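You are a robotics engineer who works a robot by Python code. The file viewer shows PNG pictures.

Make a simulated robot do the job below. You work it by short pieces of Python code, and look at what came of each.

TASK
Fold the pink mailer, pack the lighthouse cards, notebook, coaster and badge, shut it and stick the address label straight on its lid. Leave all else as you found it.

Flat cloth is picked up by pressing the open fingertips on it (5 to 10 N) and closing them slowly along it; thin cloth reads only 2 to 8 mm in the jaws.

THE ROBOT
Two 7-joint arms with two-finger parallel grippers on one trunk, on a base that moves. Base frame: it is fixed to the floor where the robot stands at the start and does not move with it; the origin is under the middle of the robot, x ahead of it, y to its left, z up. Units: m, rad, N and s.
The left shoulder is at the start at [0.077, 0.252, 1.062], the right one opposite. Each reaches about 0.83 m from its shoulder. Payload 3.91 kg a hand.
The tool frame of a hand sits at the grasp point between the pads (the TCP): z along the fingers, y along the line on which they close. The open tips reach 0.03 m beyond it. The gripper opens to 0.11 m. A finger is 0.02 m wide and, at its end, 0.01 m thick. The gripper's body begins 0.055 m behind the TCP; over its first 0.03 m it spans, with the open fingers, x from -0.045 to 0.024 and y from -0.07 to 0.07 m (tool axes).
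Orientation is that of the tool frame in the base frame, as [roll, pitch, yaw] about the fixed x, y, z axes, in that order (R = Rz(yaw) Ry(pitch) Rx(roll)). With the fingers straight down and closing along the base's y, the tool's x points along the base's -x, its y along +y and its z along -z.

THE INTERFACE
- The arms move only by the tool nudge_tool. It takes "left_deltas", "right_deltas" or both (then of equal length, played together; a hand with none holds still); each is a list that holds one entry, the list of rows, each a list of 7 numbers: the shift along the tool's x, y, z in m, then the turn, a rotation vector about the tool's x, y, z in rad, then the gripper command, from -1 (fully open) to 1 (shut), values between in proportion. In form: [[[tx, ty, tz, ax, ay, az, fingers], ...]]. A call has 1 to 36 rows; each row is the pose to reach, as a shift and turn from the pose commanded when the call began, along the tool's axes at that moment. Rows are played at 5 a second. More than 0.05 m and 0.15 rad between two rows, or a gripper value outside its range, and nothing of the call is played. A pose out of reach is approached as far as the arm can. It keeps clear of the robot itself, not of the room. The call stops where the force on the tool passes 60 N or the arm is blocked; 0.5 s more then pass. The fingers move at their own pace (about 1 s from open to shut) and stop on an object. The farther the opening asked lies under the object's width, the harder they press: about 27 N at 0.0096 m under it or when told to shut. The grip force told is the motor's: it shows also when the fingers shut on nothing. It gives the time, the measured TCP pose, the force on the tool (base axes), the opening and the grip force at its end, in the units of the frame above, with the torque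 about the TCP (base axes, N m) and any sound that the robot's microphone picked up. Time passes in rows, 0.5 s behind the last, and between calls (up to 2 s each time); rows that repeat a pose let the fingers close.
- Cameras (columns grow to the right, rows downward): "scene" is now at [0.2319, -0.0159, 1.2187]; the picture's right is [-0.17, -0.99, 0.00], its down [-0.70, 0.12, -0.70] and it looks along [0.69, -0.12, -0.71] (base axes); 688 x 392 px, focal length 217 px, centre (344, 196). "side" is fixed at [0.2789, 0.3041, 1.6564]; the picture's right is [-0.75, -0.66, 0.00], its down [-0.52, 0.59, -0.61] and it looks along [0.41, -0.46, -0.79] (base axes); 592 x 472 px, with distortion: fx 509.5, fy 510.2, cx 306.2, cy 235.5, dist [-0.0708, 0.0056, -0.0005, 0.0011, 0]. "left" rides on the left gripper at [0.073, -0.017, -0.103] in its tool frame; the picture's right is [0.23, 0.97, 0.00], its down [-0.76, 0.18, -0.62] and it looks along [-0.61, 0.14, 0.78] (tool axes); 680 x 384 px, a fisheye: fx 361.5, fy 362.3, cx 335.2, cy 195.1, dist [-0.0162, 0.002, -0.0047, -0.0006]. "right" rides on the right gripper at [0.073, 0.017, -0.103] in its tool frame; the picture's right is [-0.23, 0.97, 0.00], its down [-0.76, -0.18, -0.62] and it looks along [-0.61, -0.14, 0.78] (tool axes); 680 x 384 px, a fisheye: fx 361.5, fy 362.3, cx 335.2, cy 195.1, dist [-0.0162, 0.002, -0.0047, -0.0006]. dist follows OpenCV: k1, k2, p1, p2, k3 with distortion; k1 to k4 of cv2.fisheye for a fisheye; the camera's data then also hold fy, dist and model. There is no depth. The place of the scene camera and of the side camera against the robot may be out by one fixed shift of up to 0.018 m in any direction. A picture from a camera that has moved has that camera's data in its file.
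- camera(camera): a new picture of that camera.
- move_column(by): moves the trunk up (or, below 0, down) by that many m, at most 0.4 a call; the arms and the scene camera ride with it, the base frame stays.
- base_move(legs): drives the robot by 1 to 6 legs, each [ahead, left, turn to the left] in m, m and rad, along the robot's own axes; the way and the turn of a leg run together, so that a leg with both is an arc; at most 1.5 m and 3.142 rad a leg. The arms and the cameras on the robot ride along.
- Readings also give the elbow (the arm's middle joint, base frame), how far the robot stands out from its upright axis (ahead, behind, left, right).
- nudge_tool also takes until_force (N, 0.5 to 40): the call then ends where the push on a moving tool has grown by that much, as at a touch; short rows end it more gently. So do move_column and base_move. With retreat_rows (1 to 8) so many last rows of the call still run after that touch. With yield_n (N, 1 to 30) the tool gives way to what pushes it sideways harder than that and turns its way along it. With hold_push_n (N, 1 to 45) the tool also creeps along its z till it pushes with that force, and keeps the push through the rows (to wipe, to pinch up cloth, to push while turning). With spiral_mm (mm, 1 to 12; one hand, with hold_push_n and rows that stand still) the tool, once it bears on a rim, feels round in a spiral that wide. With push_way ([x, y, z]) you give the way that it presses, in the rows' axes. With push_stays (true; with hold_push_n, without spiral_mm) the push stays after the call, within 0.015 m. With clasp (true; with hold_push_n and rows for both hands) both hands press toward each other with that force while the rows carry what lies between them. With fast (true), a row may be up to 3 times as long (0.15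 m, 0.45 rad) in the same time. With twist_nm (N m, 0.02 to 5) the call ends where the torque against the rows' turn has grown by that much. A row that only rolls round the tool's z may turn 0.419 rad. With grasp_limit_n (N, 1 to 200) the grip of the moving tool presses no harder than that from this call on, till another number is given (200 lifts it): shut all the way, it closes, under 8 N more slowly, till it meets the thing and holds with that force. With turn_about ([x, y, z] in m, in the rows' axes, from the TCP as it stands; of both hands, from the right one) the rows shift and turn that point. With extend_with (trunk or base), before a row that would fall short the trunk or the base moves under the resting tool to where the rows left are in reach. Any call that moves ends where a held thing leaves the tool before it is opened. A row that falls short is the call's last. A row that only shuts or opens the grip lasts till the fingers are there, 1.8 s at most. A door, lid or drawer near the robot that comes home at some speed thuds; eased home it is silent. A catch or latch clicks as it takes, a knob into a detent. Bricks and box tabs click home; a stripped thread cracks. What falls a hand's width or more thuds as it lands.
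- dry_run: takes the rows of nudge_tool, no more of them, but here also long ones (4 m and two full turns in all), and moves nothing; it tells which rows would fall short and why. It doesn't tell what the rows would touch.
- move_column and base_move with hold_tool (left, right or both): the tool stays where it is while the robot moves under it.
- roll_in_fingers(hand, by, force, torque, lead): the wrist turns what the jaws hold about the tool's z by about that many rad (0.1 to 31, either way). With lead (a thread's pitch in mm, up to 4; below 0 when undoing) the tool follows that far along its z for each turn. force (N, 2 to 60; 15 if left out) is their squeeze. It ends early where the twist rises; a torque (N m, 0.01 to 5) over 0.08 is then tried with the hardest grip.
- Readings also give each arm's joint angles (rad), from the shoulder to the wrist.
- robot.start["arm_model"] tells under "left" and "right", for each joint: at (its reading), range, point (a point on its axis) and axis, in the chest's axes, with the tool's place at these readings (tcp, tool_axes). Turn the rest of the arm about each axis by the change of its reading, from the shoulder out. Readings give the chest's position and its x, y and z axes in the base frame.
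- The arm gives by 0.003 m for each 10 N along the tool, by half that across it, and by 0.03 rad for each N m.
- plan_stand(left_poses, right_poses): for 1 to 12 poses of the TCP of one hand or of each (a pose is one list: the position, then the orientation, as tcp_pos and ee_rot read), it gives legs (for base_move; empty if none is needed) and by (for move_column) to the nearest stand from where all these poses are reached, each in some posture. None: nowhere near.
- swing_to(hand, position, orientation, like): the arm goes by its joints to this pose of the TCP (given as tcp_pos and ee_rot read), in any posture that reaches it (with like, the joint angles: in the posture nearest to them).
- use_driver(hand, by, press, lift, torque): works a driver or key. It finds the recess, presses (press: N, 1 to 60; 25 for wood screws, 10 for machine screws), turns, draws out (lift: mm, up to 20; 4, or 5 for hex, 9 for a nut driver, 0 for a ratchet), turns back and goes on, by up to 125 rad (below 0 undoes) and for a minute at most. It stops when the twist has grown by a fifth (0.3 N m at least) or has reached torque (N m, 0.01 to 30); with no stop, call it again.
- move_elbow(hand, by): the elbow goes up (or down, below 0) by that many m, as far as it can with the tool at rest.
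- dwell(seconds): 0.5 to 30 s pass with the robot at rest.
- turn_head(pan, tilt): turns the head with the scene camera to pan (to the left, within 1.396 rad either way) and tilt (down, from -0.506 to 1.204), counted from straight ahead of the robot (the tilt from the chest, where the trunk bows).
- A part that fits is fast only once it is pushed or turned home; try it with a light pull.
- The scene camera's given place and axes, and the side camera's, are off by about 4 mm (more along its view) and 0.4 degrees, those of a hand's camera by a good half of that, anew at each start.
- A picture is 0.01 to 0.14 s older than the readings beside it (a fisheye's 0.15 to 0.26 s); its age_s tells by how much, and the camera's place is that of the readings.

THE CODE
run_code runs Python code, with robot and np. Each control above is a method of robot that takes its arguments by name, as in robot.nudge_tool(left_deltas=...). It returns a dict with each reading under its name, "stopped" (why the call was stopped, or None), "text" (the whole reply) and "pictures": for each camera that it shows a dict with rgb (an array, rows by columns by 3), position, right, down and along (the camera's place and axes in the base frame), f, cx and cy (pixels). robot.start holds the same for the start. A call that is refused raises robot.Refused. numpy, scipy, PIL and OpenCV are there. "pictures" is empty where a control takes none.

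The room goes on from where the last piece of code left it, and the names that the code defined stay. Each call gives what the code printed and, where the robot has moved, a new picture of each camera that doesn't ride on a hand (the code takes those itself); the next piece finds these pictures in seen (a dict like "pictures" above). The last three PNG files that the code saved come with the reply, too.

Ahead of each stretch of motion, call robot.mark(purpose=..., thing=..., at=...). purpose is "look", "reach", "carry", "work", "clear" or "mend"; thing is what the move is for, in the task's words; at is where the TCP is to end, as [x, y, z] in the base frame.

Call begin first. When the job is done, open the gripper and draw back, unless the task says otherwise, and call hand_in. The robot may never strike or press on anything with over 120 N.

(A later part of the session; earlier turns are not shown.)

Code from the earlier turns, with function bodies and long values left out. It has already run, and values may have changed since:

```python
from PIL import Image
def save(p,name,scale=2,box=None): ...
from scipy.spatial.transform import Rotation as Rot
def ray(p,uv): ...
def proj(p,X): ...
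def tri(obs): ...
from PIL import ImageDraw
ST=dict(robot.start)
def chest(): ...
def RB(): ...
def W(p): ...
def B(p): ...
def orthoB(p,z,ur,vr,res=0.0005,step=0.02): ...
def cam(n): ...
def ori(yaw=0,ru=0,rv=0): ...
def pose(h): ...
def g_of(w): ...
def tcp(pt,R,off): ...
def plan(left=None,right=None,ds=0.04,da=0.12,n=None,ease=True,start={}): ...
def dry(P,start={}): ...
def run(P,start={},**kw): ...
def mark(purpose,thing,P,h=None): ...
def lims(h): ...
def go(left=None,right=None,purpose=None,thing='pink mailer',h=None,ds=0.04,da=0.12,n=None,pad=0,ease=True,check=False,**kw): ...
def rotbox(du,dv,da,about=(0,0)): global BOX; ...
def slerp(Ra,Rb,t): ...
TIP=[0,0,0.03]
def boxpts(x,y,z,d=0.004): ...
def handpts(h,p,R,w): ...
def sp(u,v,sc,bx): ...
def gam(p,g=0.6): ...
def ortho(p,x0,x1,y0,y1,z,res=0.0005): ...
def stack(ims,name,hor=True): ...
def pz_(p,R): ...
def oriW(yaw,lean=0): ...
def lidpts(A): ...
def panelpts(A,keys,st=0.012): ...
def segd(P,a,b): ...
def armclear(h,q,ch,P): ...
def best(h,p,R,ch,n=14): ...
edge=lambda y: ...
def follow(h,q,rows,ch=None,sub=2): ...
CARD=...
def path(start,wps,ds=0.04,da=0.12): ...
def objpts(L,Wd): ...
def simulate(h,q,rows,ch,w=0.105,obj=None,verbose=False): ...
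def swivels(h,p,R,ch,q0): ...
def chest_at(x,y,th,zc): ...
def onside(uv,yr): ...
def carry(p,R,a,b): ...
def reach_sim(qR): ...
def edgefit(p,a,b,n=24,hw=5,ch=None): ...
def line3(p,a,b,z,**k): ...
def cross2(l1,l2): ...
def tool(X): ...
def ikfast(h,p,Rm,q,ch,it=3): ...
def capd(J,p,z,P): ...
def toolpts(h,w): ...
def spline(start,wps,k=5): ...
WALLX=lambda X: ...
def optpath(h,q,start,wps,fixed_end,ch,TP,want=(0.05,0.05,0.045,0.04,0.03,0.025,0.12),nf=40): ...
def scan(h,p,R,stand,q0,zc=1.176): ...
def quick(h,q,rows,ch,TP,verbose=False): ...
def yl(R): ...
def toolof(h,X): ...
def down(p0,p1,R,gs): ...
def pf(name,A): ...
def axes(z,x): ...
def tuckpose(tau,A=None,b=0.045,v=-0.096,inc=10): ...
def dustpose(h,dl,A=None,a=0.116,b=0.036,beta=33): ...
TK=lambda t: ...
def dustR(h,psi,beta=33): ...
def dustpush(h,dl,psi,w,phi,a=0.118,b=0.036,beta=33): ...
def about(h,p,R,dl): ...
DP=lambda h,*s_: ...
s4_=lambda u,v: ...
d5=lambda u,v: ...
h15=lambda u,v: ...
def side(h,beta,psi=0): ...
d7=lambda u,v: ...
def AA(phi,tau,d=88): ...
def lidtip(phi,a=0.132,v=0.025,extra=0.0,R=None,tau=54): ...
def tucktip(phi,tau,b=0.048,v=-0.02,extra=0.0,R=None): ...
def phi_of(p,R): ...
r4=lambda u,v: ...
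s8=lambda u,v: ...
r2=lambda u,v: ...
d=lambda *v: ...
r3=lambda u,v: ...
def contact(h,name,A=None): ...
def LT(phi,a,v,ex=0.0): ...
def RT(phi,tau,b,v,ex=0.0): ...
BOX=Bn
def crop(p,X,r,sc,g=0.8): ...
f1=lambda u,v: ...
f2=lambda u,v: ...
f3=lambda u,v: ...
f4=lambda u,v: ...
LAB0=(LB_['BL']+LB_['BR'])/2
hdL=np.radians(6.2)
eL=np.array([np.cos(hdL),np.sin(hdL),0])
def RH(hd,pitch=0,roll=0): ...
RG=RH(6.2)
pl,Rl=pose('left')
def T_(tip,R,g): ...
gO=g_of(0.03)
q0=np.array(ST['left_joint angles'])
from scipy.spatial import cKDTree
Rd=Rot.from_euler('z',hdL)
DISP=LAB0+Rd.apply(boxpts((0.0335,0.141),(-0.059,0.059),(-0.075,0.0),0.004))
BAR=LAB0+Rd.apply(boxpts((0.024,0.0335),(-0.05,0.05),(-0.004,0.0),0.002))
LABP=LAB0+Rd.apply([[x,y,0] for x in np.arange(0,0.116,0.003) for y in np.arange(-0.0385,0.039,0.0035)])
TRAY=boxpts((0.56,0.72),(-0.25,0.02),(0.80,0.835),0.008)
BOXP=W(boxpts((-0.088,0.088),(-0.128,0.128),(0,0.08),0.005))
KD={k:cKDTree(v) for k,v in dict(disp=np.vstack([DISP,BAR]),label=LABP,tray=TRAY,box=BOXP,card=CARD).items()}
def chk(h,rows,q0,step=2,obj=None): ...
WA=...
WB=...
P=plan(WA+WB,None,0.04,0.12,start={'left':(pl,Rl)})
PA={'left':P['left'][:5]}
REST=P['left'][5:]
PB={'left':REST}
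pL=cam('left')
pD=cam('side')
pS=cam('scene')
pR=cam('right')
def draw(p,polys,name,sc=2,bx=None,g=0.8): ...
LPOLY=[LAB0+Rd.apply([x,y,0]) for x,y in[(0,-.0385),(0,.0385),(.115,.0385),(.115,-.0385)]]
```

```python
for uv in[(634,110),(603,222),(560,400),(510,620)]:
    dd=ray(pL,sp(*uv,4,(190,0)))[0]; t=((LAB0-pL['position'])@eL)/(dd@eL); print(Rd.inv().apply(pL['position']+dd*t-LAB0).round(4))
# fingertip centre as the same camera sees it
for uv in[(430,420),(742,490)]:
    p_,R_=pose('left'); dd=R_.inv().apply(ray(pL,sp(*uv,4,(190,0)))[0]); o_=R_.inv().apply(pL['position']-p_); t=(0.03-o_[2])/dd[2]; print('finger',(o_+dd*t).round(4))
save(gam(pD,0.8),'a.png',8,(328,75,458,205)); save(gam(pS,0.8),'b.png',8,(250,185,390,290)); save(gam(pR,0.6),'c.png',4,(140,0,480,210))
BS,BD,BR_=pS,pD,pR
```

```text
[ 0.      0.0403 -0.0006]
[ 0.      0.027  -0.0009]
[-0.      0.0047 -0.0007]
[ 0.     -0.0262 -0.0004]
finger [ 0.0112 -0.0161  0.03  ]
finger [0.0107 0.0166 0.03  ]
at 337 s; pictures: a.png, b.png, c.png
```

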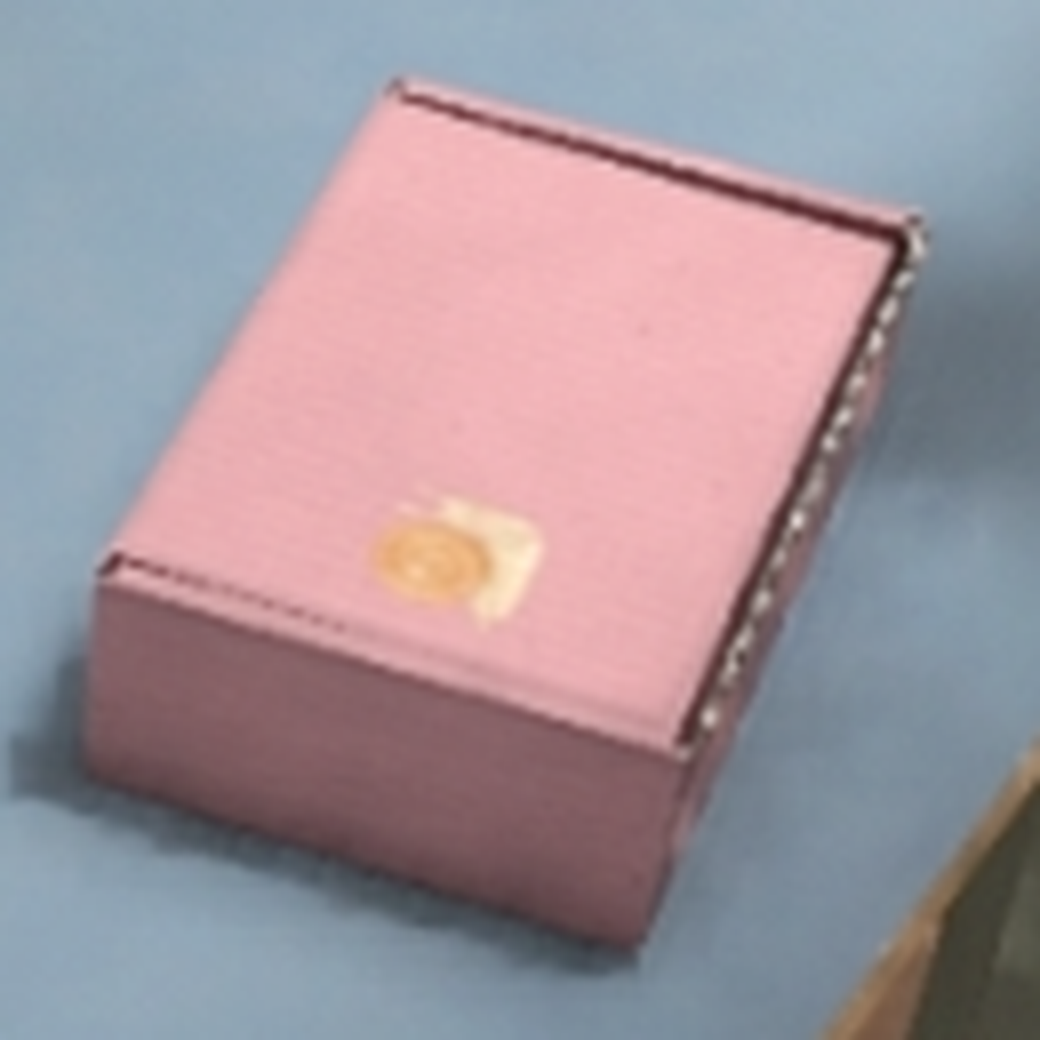

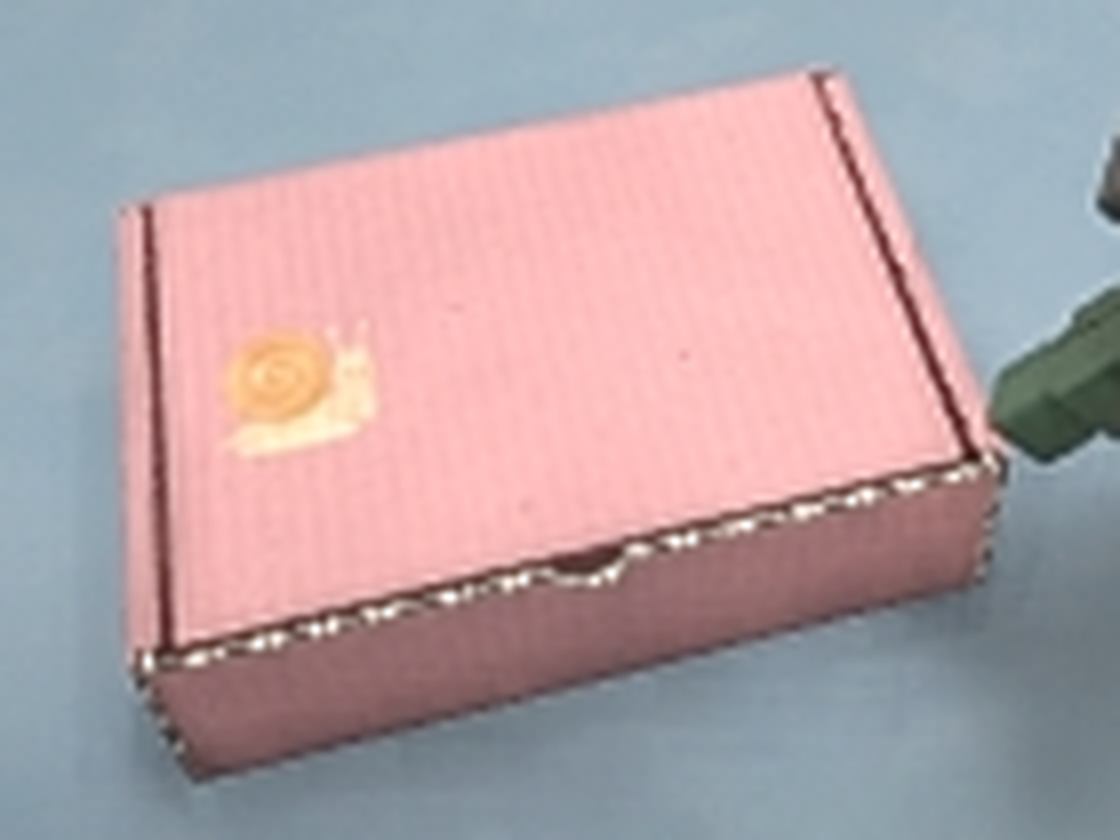

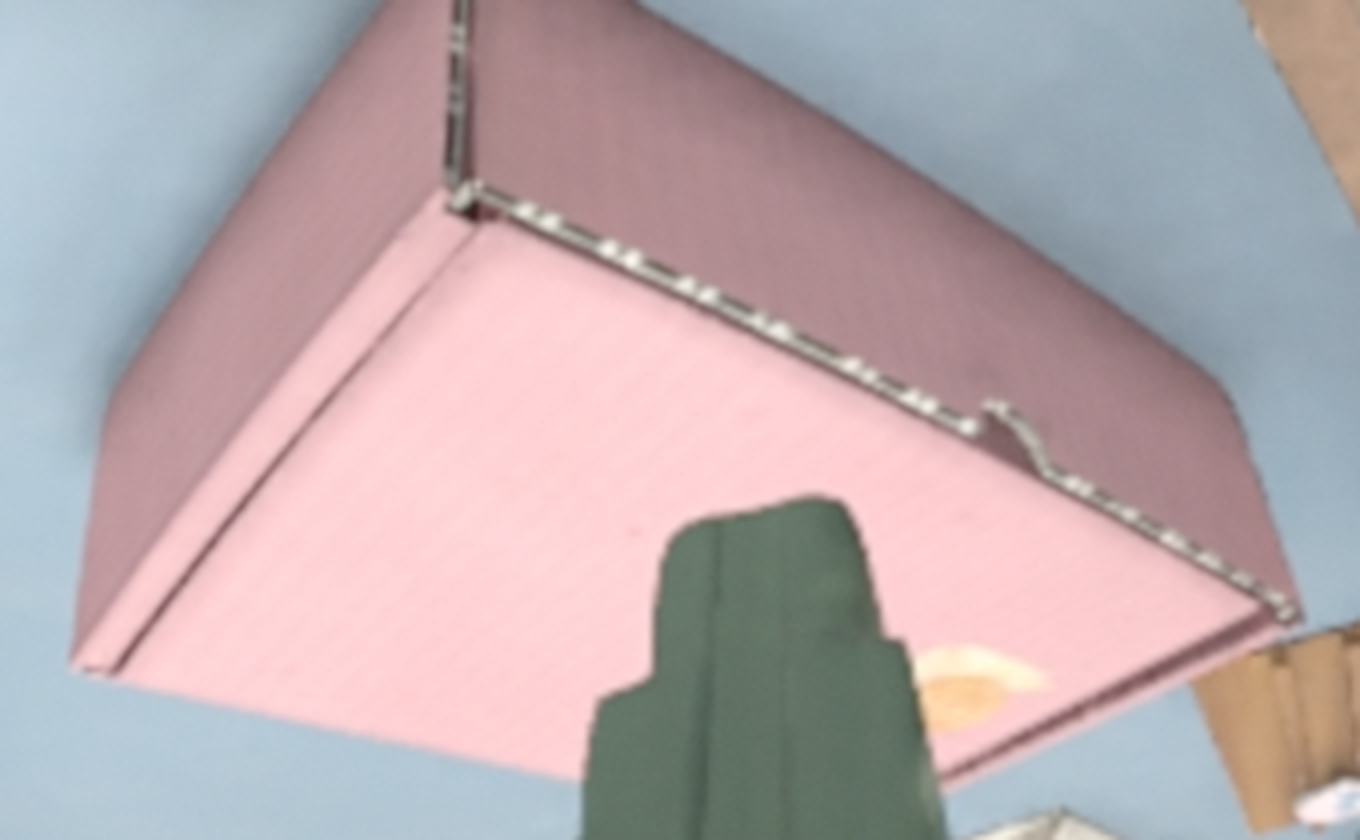

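```python
g1=lambda u,v:(BD,sp(u,v,8,(328,75))); g2=lambda u,v:(BS,sp(u,v,8,(250,185))); g3=lambda u,v:(BR_,sp(u,v,4,(140,0)))
CN={}
for k,o_ in dict(BR=[g1(402,76),g2(845,70),g3(72,668)],BL=[g1(97,577),g2(117,210)],FR=[g1(925,220),g2(1005,455),g3(445,198)],FL=[g1(690,760),g2(130,668),g3(1303,624)],speck=[g1(643,328),g2(684,355),g3(636,533)],snail=[g1(428,562),g2(276,378),g3(950,703)]).items():
    X,e=tri(o_); CN[k]=X; print(k,B(X).round(4),e)
def ang(a,b): v=B(b)-B(a); return np.degrees(np.arctan2(v[1],v[0]))
print(ang(CN['FL'],CN['BL']),ang(CN['FR'],CN['BR']),ang(CN['FR'],CN['FL'])-90,ang(CN['BR'],CN['BL'])-90)
ims=[orthoB(gam(p,0.8),0.076,(-0.11,0.11),(-0.15,0.15),0.0005,0.02) for p in(BD,BS,BR_)]
stack(ims[:2],'a.png'); ims[2].save('b.png')
```

```text
BR [ 0.0816 -0.1265  0.0768] [0.0005, 0.0009, 0.0006]
BL [0.0821 0.129  0.0762] [0.0001, 0.0001]
FR [-0.0861 -0.1257  0.0768] [0.0011, 0.0001, 0.0012]
FL [-0.0876  0.1276  0.0755] [0.0015, 0.0007, 0.0008]
speck [-0.0236 -0.042   0.074 ] [0.0002, 0.0004, 0.0003]
snail [0.0004 0.0826 0.0738] [0.0008, 0.0001, 0.0009]
0.4746279288460758 -0.2670148136670396 0.3234997113720226 -0.10310756974519109
at 337 s; pictures: a.png, b.png
```

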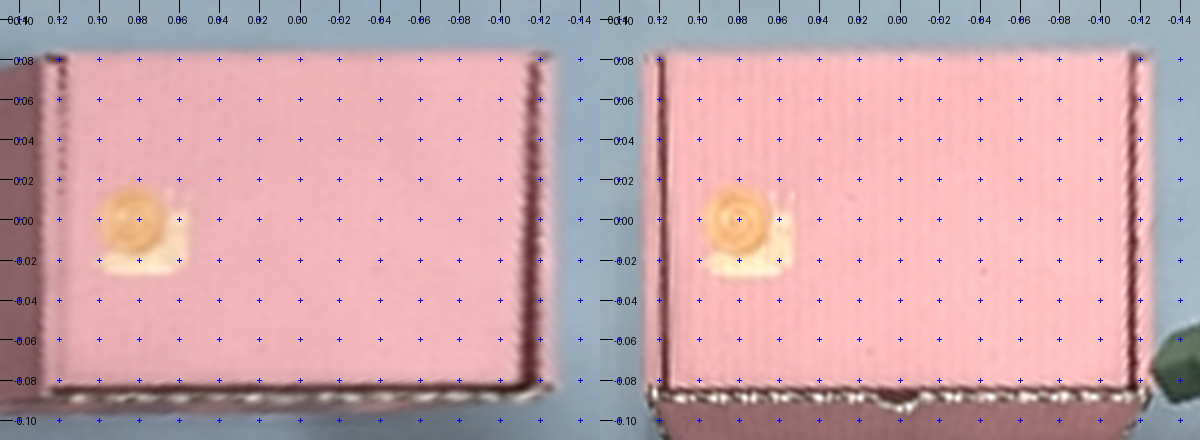

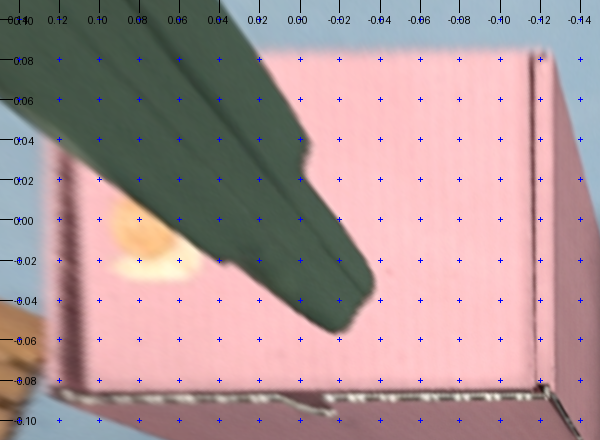

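```python
rotbox(-0.002,0.001,np.radians(0.1))
tipG=LAB0+eL*0.017; tipG[2]=0.8744
pl,Rl=pose('left'); pG=tcp(tipG,RG,TIP)
rows=[(pl+(pG-pl)*s,RG,g) for s,g in[(0.3,gO),(0.62,gO),(0.88,g_of(0.024)),(1,g_of(0.016))]]+[(pG,RG,1.0)]*3
robot.mark(purpose='reach',thing='address label',at=[round(float(x),4) for x in pG])
run({'left':rows},{'left':(pl,Rl)})
print(Rd.inv().apply(pose('left')[0]+pose('left')[1].apply(TIP)-LAB0),ST['left_contact_force'],[ (k,ST[k]) for k in ST if 'grip' in k])
pL=cam('left'); pD=cam('side'); save(gam(pL,0.8),'a.png',2); draw(pD,[LPOLY],'c.png',6,(175,305,345,455))
```

```text
> left joints allow a turn about the tool's z of: [4.887, -1.047]
  > stops so far: 1, the hardest at 65 N
l tcp [-0.0449  0.6813  0.0717] tip [-0.0155  0.6758  0.0718] F [ 0.7 -0.3  0.9] T [-0.03 -0.01  0.02] w 0.0004 q [ 0.69  1.48 -1.27  1.2  -1.87 -1.05  1.95]
r tcp [-0.1294 -0.1218  0.1816] tip [-0.1206 -0.1095  0.1557] F [-0.5  0.4  0.7] T [-0.05  0.01 -0.02] w 0.0003 q [ 1.36  0.84 -0.95  2.29  1.23 -1.41  0.23]
[0.0173 0.0023 0.0001] [0.8, -0.1, 0.9] [('left_gripper_force', 27.2), ('right_gripper_force', 21.5)]
at 339 s; pictures: scene, side, a.png, c.png
```

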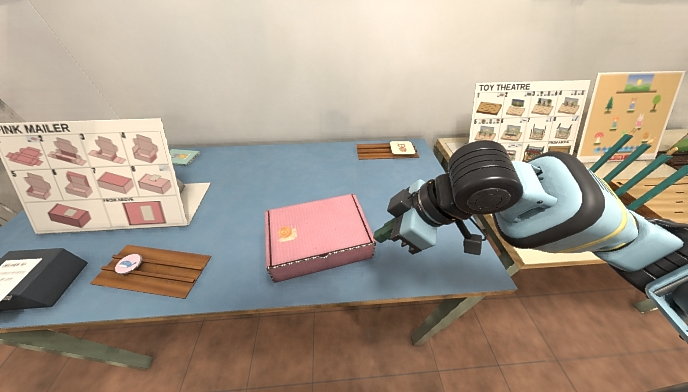

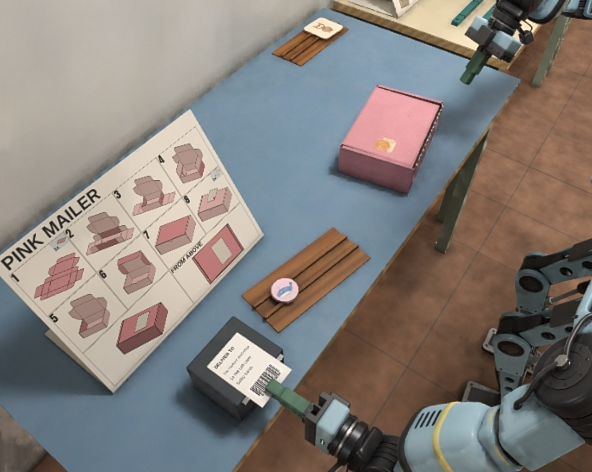

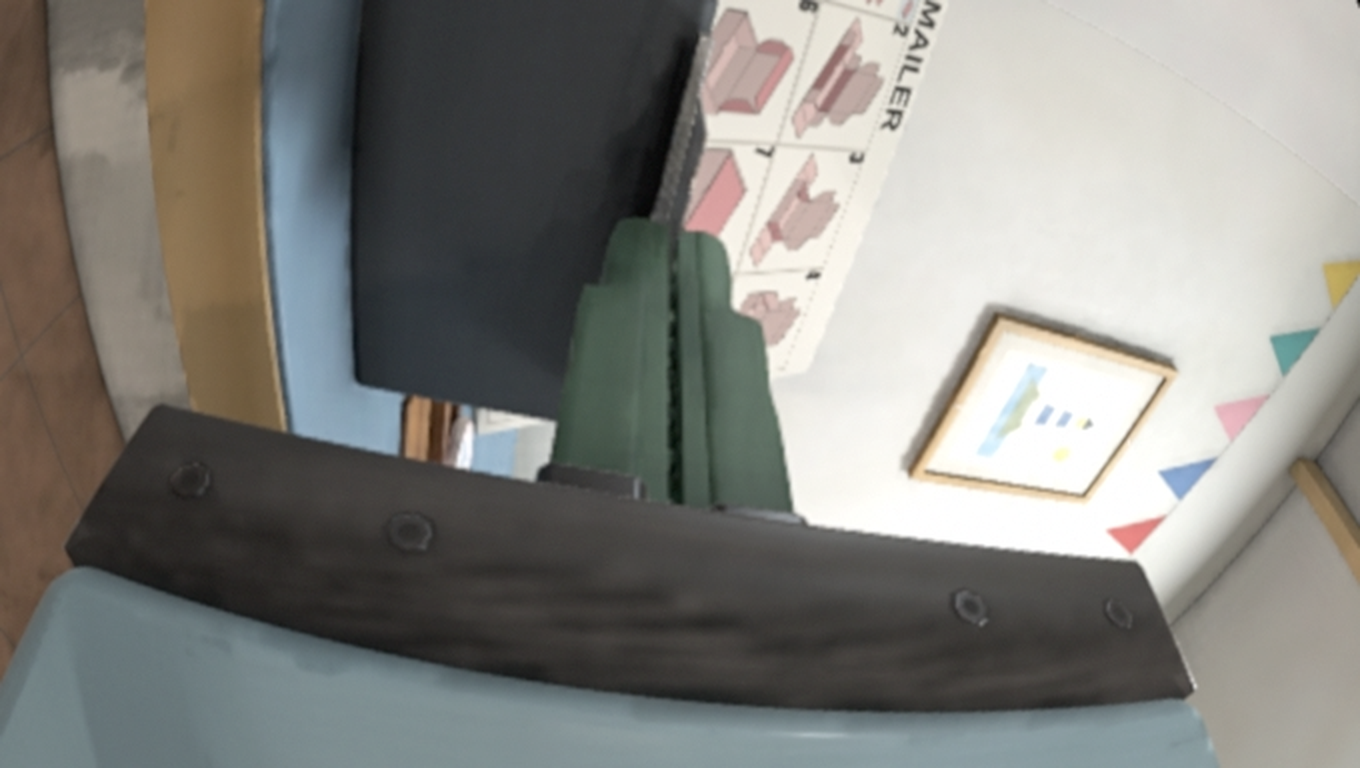

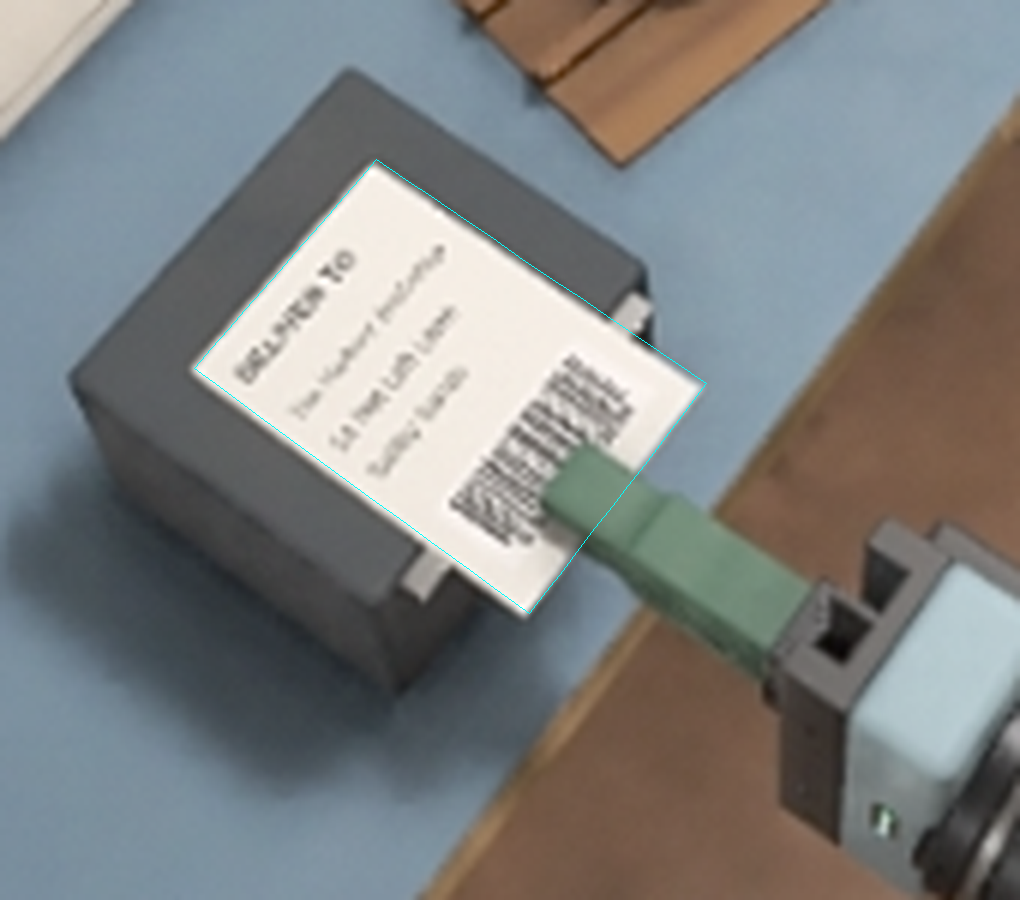

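```python
pG_,RG_=pose('left')
LT0=RG_.inv().apply(np.array(LPOLY)-pG_); print(LT0.round(4))
far=np.array([0,0,LT0[2:,2].mean()]); F0=pG_+RG_.apply(far)
rows=[]
for th,up,bk in[(1.5,0.000,0),(3.5,0.001,0.0),(6,0.004,0.001),(8,0.012,0.003),(9,0.024,0.006),(9,0.036,0.009)]:
    R_=RH(6.2,th); rows.append((tcp(F0+[0,0,up]-eL*bk,R_,far),R_,1.0))
mark('carry','address label',{'left':rows})
run({'left':rows},{'left':(pG_,RG_)},until_force=12)
def labpoly():
    p_,R_=pose('left'); return p_+R_.apply(LT0)
pL=cam('left'); pD=cam('side'); draw(pL,[labpoly()],'a.png',2); draw(pD,[labpoly()],'c.png',6,(165,300,345,455))
```

```text
[[-0.0407  0.0001  0.0125]
 [ 0.0363 -0.0001  0.0129]
 [ 0.0357 -0.0003  0.1279]
 [-0.0413 -0.0001  0.1275]]
  > left joints allow a turn about the tool's z of: [5.061, -0.873]
  > stops so far: 1, the hardest at 65 N
l tcp [-0.0524  0.6818  0.1278] tip [-0.0233  0.6762  0.1231] F [0.  0.4 0.9] T [0.02 0.03 0.02] w 0.0004 q [ 0.71  1.71 -1.25  1.44 -1.9  -0.85  2.  ]
r tcp [-0.1293 -0.1217  0.1816] tip [-0.1205 -0.1094  0.1557] F [ 0.6 -0.8  0.3] T [ 0.02 -0.07 -0.01] w 0.0003 q [ 1.36  0.84 -0.95  2.29  1.23 -1.41  0.23]
at 341 s; pictures: scene, side, a.png, c.png
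```

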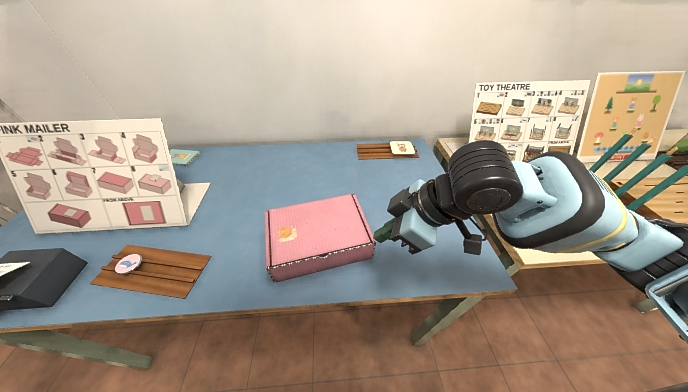

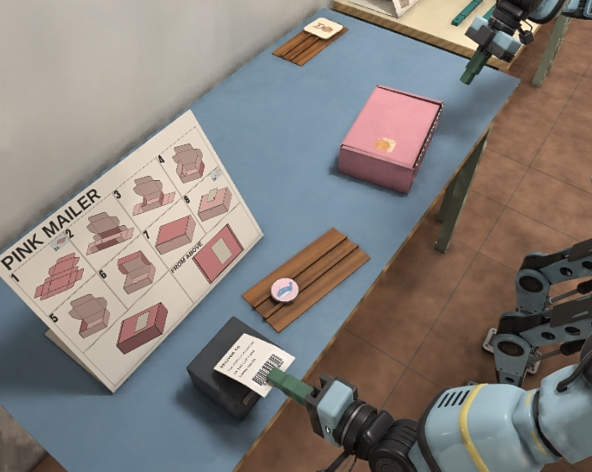

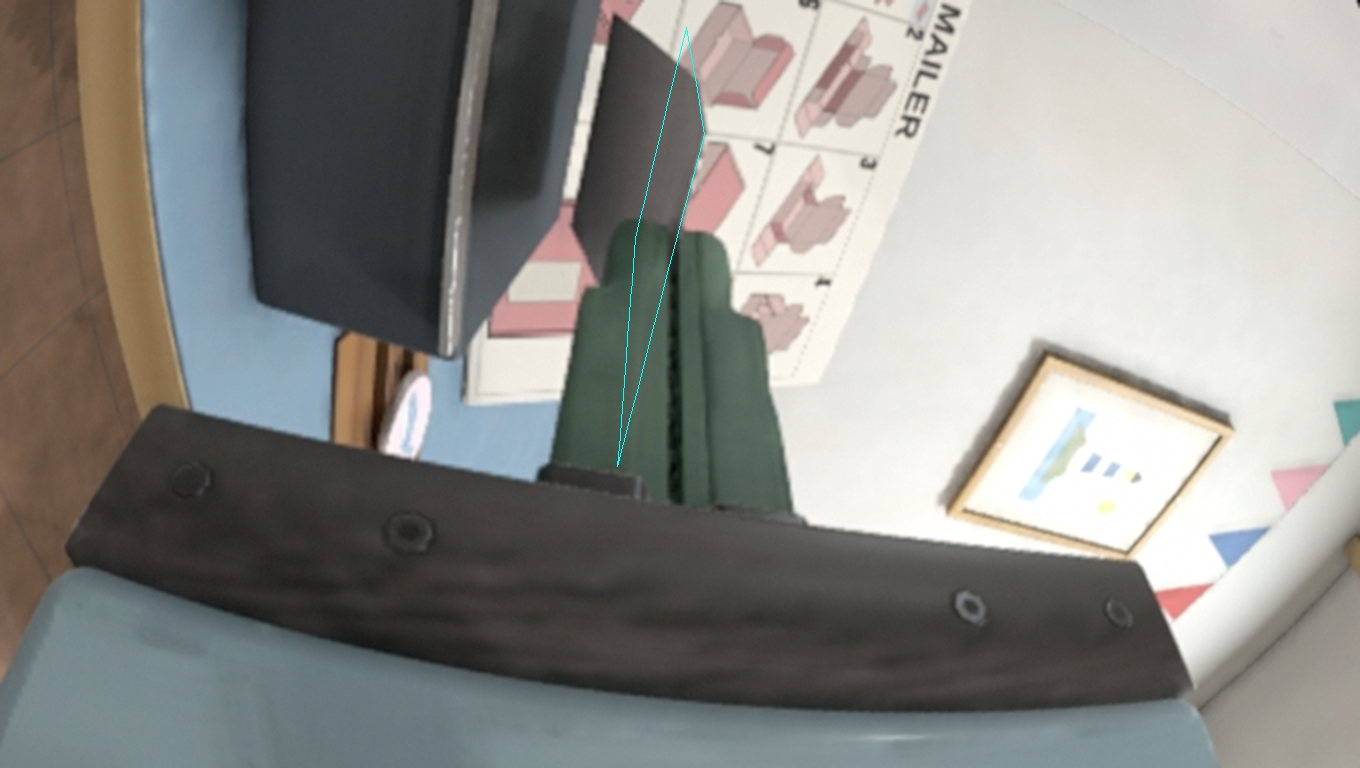

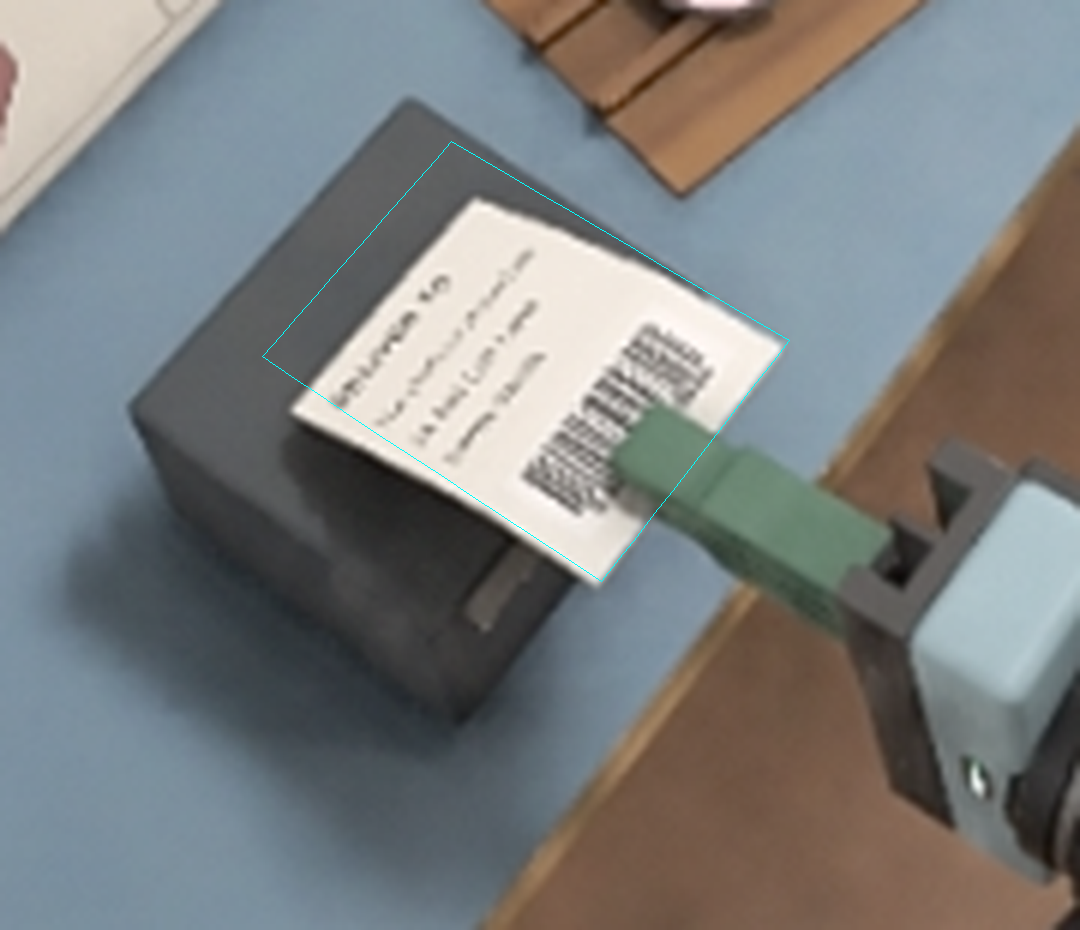

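```python
p_,R_=pose('left'); h1=lambda u,v:(pL,sp(u,v,2,(0,0))); h2_=lambda u,v:(pD,sp(u,v,6,(165,300)))
for k,o_ in dict(farL=[h1(615,14),h2_(289,410)],farR=[h1(572,218),h2_(478,197)],nearL=[h1(707,133),h2_(598,585)]).items():
    X,e=tri(o_); print(k,R_.inv().apply(X-p_).round(4),X.round(4),e)
save(gam(pL,0.6),'a.png',6,(260,0,400,160))
```

```text
farL [ 0.0365 -0.0231  0.1249] [0.606  0.1625 0.8887] [0.0009, 0.0009]
farR [-0.0386 -0.0234  0.1244] [0.6137 0.0878 0.8887] [0.0017, 0.0017]
nearL [0.0371 0.0002 0.0129] [0.4995 0.1514 0.9292] [0.0005, 0.0005]
at 341 s; pictures: a.png
```

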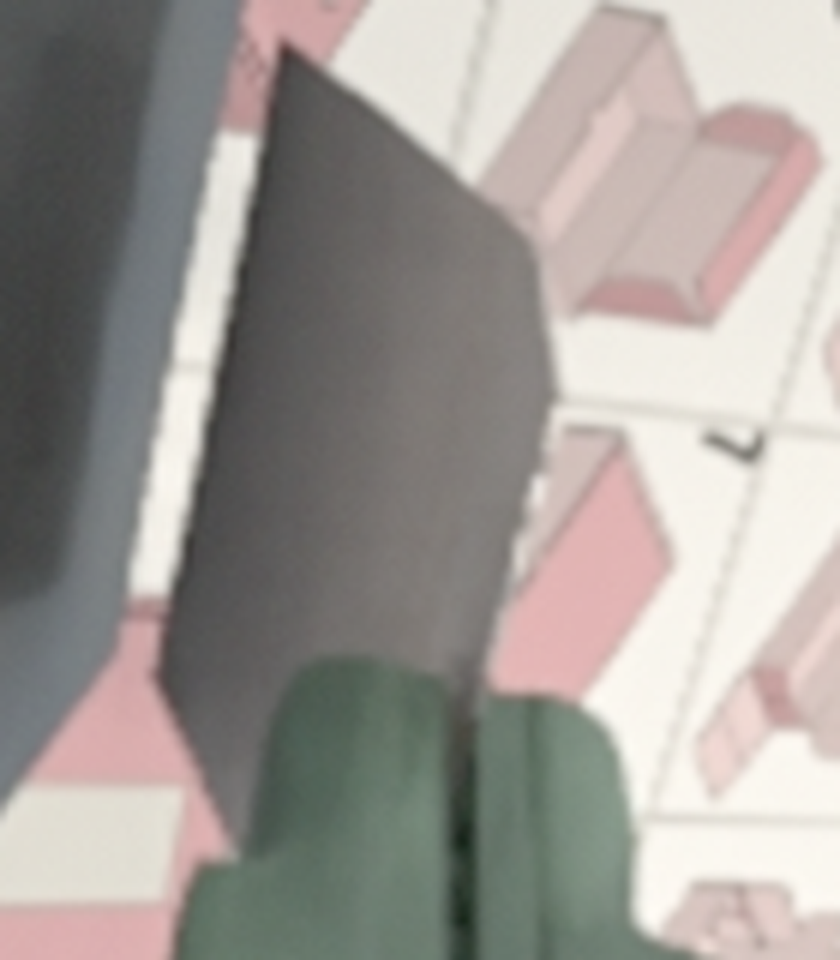

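```python
RP=RH(np.degrees(BOX['a']),9); vT=-0.0198
LOBJ=np.array([[x,(0 if s<0.038 else -(s-0.038)*0.3),0.0129+(s if s<0.038 else 0.038+(s-0.038)*0.955)] for x in np.linspace(-0.04,0.037,8) for s in np.linspace(0,0.115,12)])
pl,Rl=pose('left'); pr,Rr=pose('right')
WC=[T_([0.545,0.05,0.95],RH(8,9),1),T_([0.62,-0.10,0.965],RH(11,9),1),T_([0.68,-0.28,0.97],RH(14,9),1),T_([0.705,-0.44,0.96],RH(16.5,9),1),T_(W([-0.034,-0.005,0.137]),RP,1),T_(W([-0.0324,vT,0.122]),RP,1)]
RW=ori(0); print(RB().inv().apply(RW.apply([1,0,0])))
gW=g_of(0.030)
WR=[T_(W([-0.06,-0.095,0.165]),slerp(Rr,RW,0.5),g_of(0.015)),T_(W([0.015,-0.055,0.16]),slerp(Rr,RW,0.9),gW),T_(W([0.042,-0.021,0.145]),RW,gW)]
P=plan(WC,WR,0.04,0.1,start={'left':(pl,Rl),'right':(pr,Rr)}); print(len(P['left']))
qL=chk('left',P['left'],np.array(ST['left_joint angles']),obj=LOBJ); qR=chk('right',P['right'],np.array(ST['right_joint angles']),step=4)
print([int(1000*cKDTree(np.vstack([B(l[0]+l[1].apply(LOBJ))]+[v[::3] for v in handpts('left',l[0],l[1],0).values()])).query(np.vstack([v[::3] for v in handpts('right',r[0],r[1],0.03).values()]))[0].min()) for l,r in zip(P['left'][-8:],P['right'][-8:])])
ext={'left':P['left']+[T_(W([-0.0393,vT,0.091]),RP,1),T_(W([-0.07,vT,0.095]),RP,0.8),T_(W([-0.095,vT,0.09]),RP,0.2)],'right':P['right']+[T_(W([0.042,-0.021,0.11]),RW,gW),T_(W([0.042,-0.021,0.075]),RW,gW),T_(W([-0.047,-0.021,0.073]),RW,gW)]}
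dry(ext,{'left':(pl,Rl),'right':(pr,Rr)})
print([f[0].round(2) for f in follow('left',qL,ext['left'][-3:])],[f[0].round(2) for f in follow('right',qR,ext['right'][-3:])])
```

```text
[-1.  0. -0.]
19
0 [0.53  0.092 0.935] [ 0.73  1.76 -1.25  1.58 -1.8  -0.8   1.88] 0.0 {'disp': 22, 'label': 22} zmin 0.895
2 [0.553 0.035 0.952] [ 0.78  1.81 -1.24  1.83 -1.54 -0.72  1.57] 0.0 {'disp': 38, 'label': 39} zmin 0.912
4 [ 0.586 -0.032  0.958] [ 0.8   1.76 -1.17  2.04 -1.18 -0.69  1.14] 0.0 {} zmin 0.918
6 [ 0.622 -0.105  0.965] [ 0.82  1.62 -1.07  2.21 -0.78 -0.76  0.64] 0.0 {} zmin 0.925
8 [ 0.649 -0.188  0.967] [ 0.89  1.38 -1.07  2.33 -0.53 -0.97  0.23] 0.0 {} zmin 0.928
10 [ 0.677 -0.271  0.97 ] [ 0.98  1.07 -1.12  2.36 -0.46 -1.23 -0.05] 0.0 {} zmin 0.93
12 [ 0.692 -0.355  0.965] [ 1.02  0.75 -1.19  2.31 -0.53 -1.45 -0.2 ] 0.0 {'box': 44} zmin 0.925
14 [ 0.704 -0.432  0.96 ] [ 1.05  0.48 -1.26  2.2  -0.63 -1.6  -0.28] 0.0 {'box': 39} zmin 0.921
16 [ 0.709 -0.501  0.948] [ 1.05  0.26 -1.33  2.04 -0.71 -1.66 -0.29] 0.0 {'box': 26} zmin 0.908
18 [ 0.717 -0.551  0.925] [ 1.04  0.12 -1.38  1.87 -0.77 -1.66 -0.24] 0.0 {'box': 4} zmin 0.885
0 [ 0.664 -0.66   0.96 ] [ 1.38  0.82 -0.96  2.28  1.23 -1.44  0.27] 0.0 {} zmin 0.955
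4 [ 0.685 -0.648  0.963] [ 1.46  0.7  -0.99  2.17  1.21 -1.58  0.46] 0.0 {} zmin 0.959
8 [ 0.71  -0.633  0.968] [ 1.55  0.56 -1.03  1.99  1.22 -1.72  0.66] 0.0 {} zmin 0.964
12 [ 0.746 -0.599  0.965] [ 1.63  0.37 -1.08  1.69  1.2  -1.82  0.8 ] 0.0 {} zmin 0.963
16 [ 0.777 -0.561  0.96 ] [ 1.7   0.18 -1.11  1.34  1.18 -1.85  0.86] 0.0 {} zmin 0.959
18 [ 0.789 -0.53   0.948] [ 1.73  0.05 -1.14  1.11  1.16 -1.82  0.86] 0.0 {} zmin 0.948
[210, 168, 126, 93, 57, 26, 28, 43]
every row is in reach
[array([ 1.  ,  0.12, -1.42,  1.81, -0.81, -1.63, -0.17]), array([ 0.97,  0.12, -1.45,  1.88, -0.85, -1.7 , -0.2 ]), array([ 0.93,  0.11, -1.5 ,  1.9 , -0.9 , -1.75, -0.2 ])] [array([ 1.68,  0.06, -1.16,  1.11,  1.13, -1.77,  0.85]), array([ 1.64,  0.06, -1.19,  1.08,  1.1 , -1.71,  0.83]), array([ 1.52,  0.21, -1.19,  1.56,  1.11, -1.81,  1.11])]
at 341 s; pictures: scene, side
```

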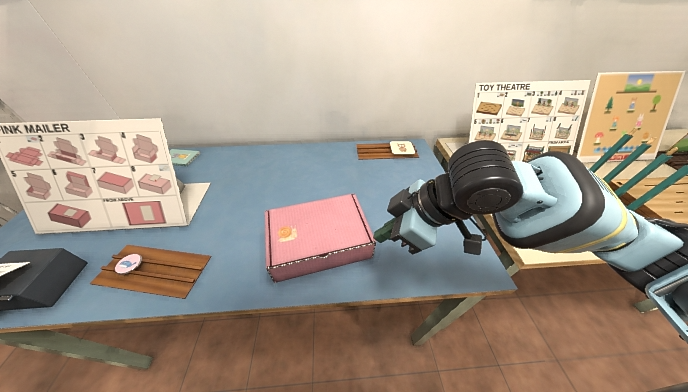

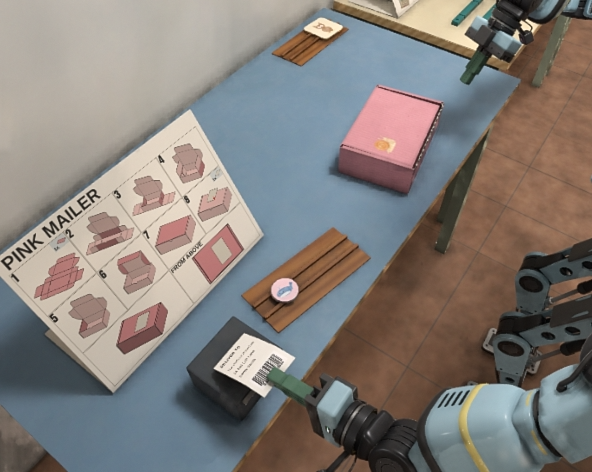

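```python
WC[-2]=T_(W([-0.034,0.000,0.143]),RP,1); WC[-1]=T_(W([-0.0324,vT,0.130]),RP,1)
WR[-1]=T_(W([0.042,-0.021,0.148]),RW,gW); WR[-2]=T_(W([0.015,-0.06,0.165]),slerp(Rr,RW,0.9),gW)
go(left=WC,right=WR,ds=0.038,da=0.1,purpose='carry',thing='address label',h='left')
pL=cam('left'); pD=cam('side'); pS=cam('scene'); pR=cam('right')
TGT=W([[-0.0575,-0.0595,0.0728],[-0.0575,0.0175,0.0728],[0.0575,0.0175,0.0755],[0.0575,-0.0595,0.0755]])
LT1=np.array([[-0.0398,0,0.0129],[0.0371,0,0.0129],[0.0371,0,0.051],[0.0368,-0.0232,0.1247],[-0.0395,-0.0232,0.1247],[-0.0398,0,0.051]])
def labpoly():
    p_,R_=pose('left'); return p_+R_.apply(LT1)
print(B(labpoly()).round(4))
draw(pR,[labpoly(),TGT],'a.png',2); draw(pS,[labpoly(),TGT],'b.png',7,(245,180,395,300)); draw(pL,[labpoly(),TGT],'c.png',2)
```

```text
> left joints allow a turn about the tool's z of: [3.84, -2.967]
  > right joints allow a turn about the tool's z of: [2.269, -3.84]
  > stops so far: 1, the hardest at 65 N
l tcp [-0.0645 -0.0191  0.1342] tip [-0.0349 -0.0192  0.1295] F [ 0.1 -0.  -0.3] T [-0.01  0.03  0.01] w 0.0004 q [ 1.05  0.12 -1.38  1.9  -0.76 -1.68 -0.27]
r tcp [ 0.0435 -0.0223  0.1785] tip [ 0.0435 -0.0223  0.1485] F [-1.   0.4  0.5] T [ 0.03 -0.01 -0.04] w 0.0295 q [ 1.8   0.08 -1.23  1.12  1.26 -1.78  0.88]
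[[-0.0519 -0.059   0.1321]
 [-0.0516  0.0179  0.1323]
 [-0.0139  0.0178  0.1263]
 [ 0.0552  0.0173  0.092 ]
 [ 0.0549 -0.059   0.0918]
 [-0.0143 -0.0591  0.1262]]
at 346 s; pictures: scene, side, a.png, b.png, c.png
```

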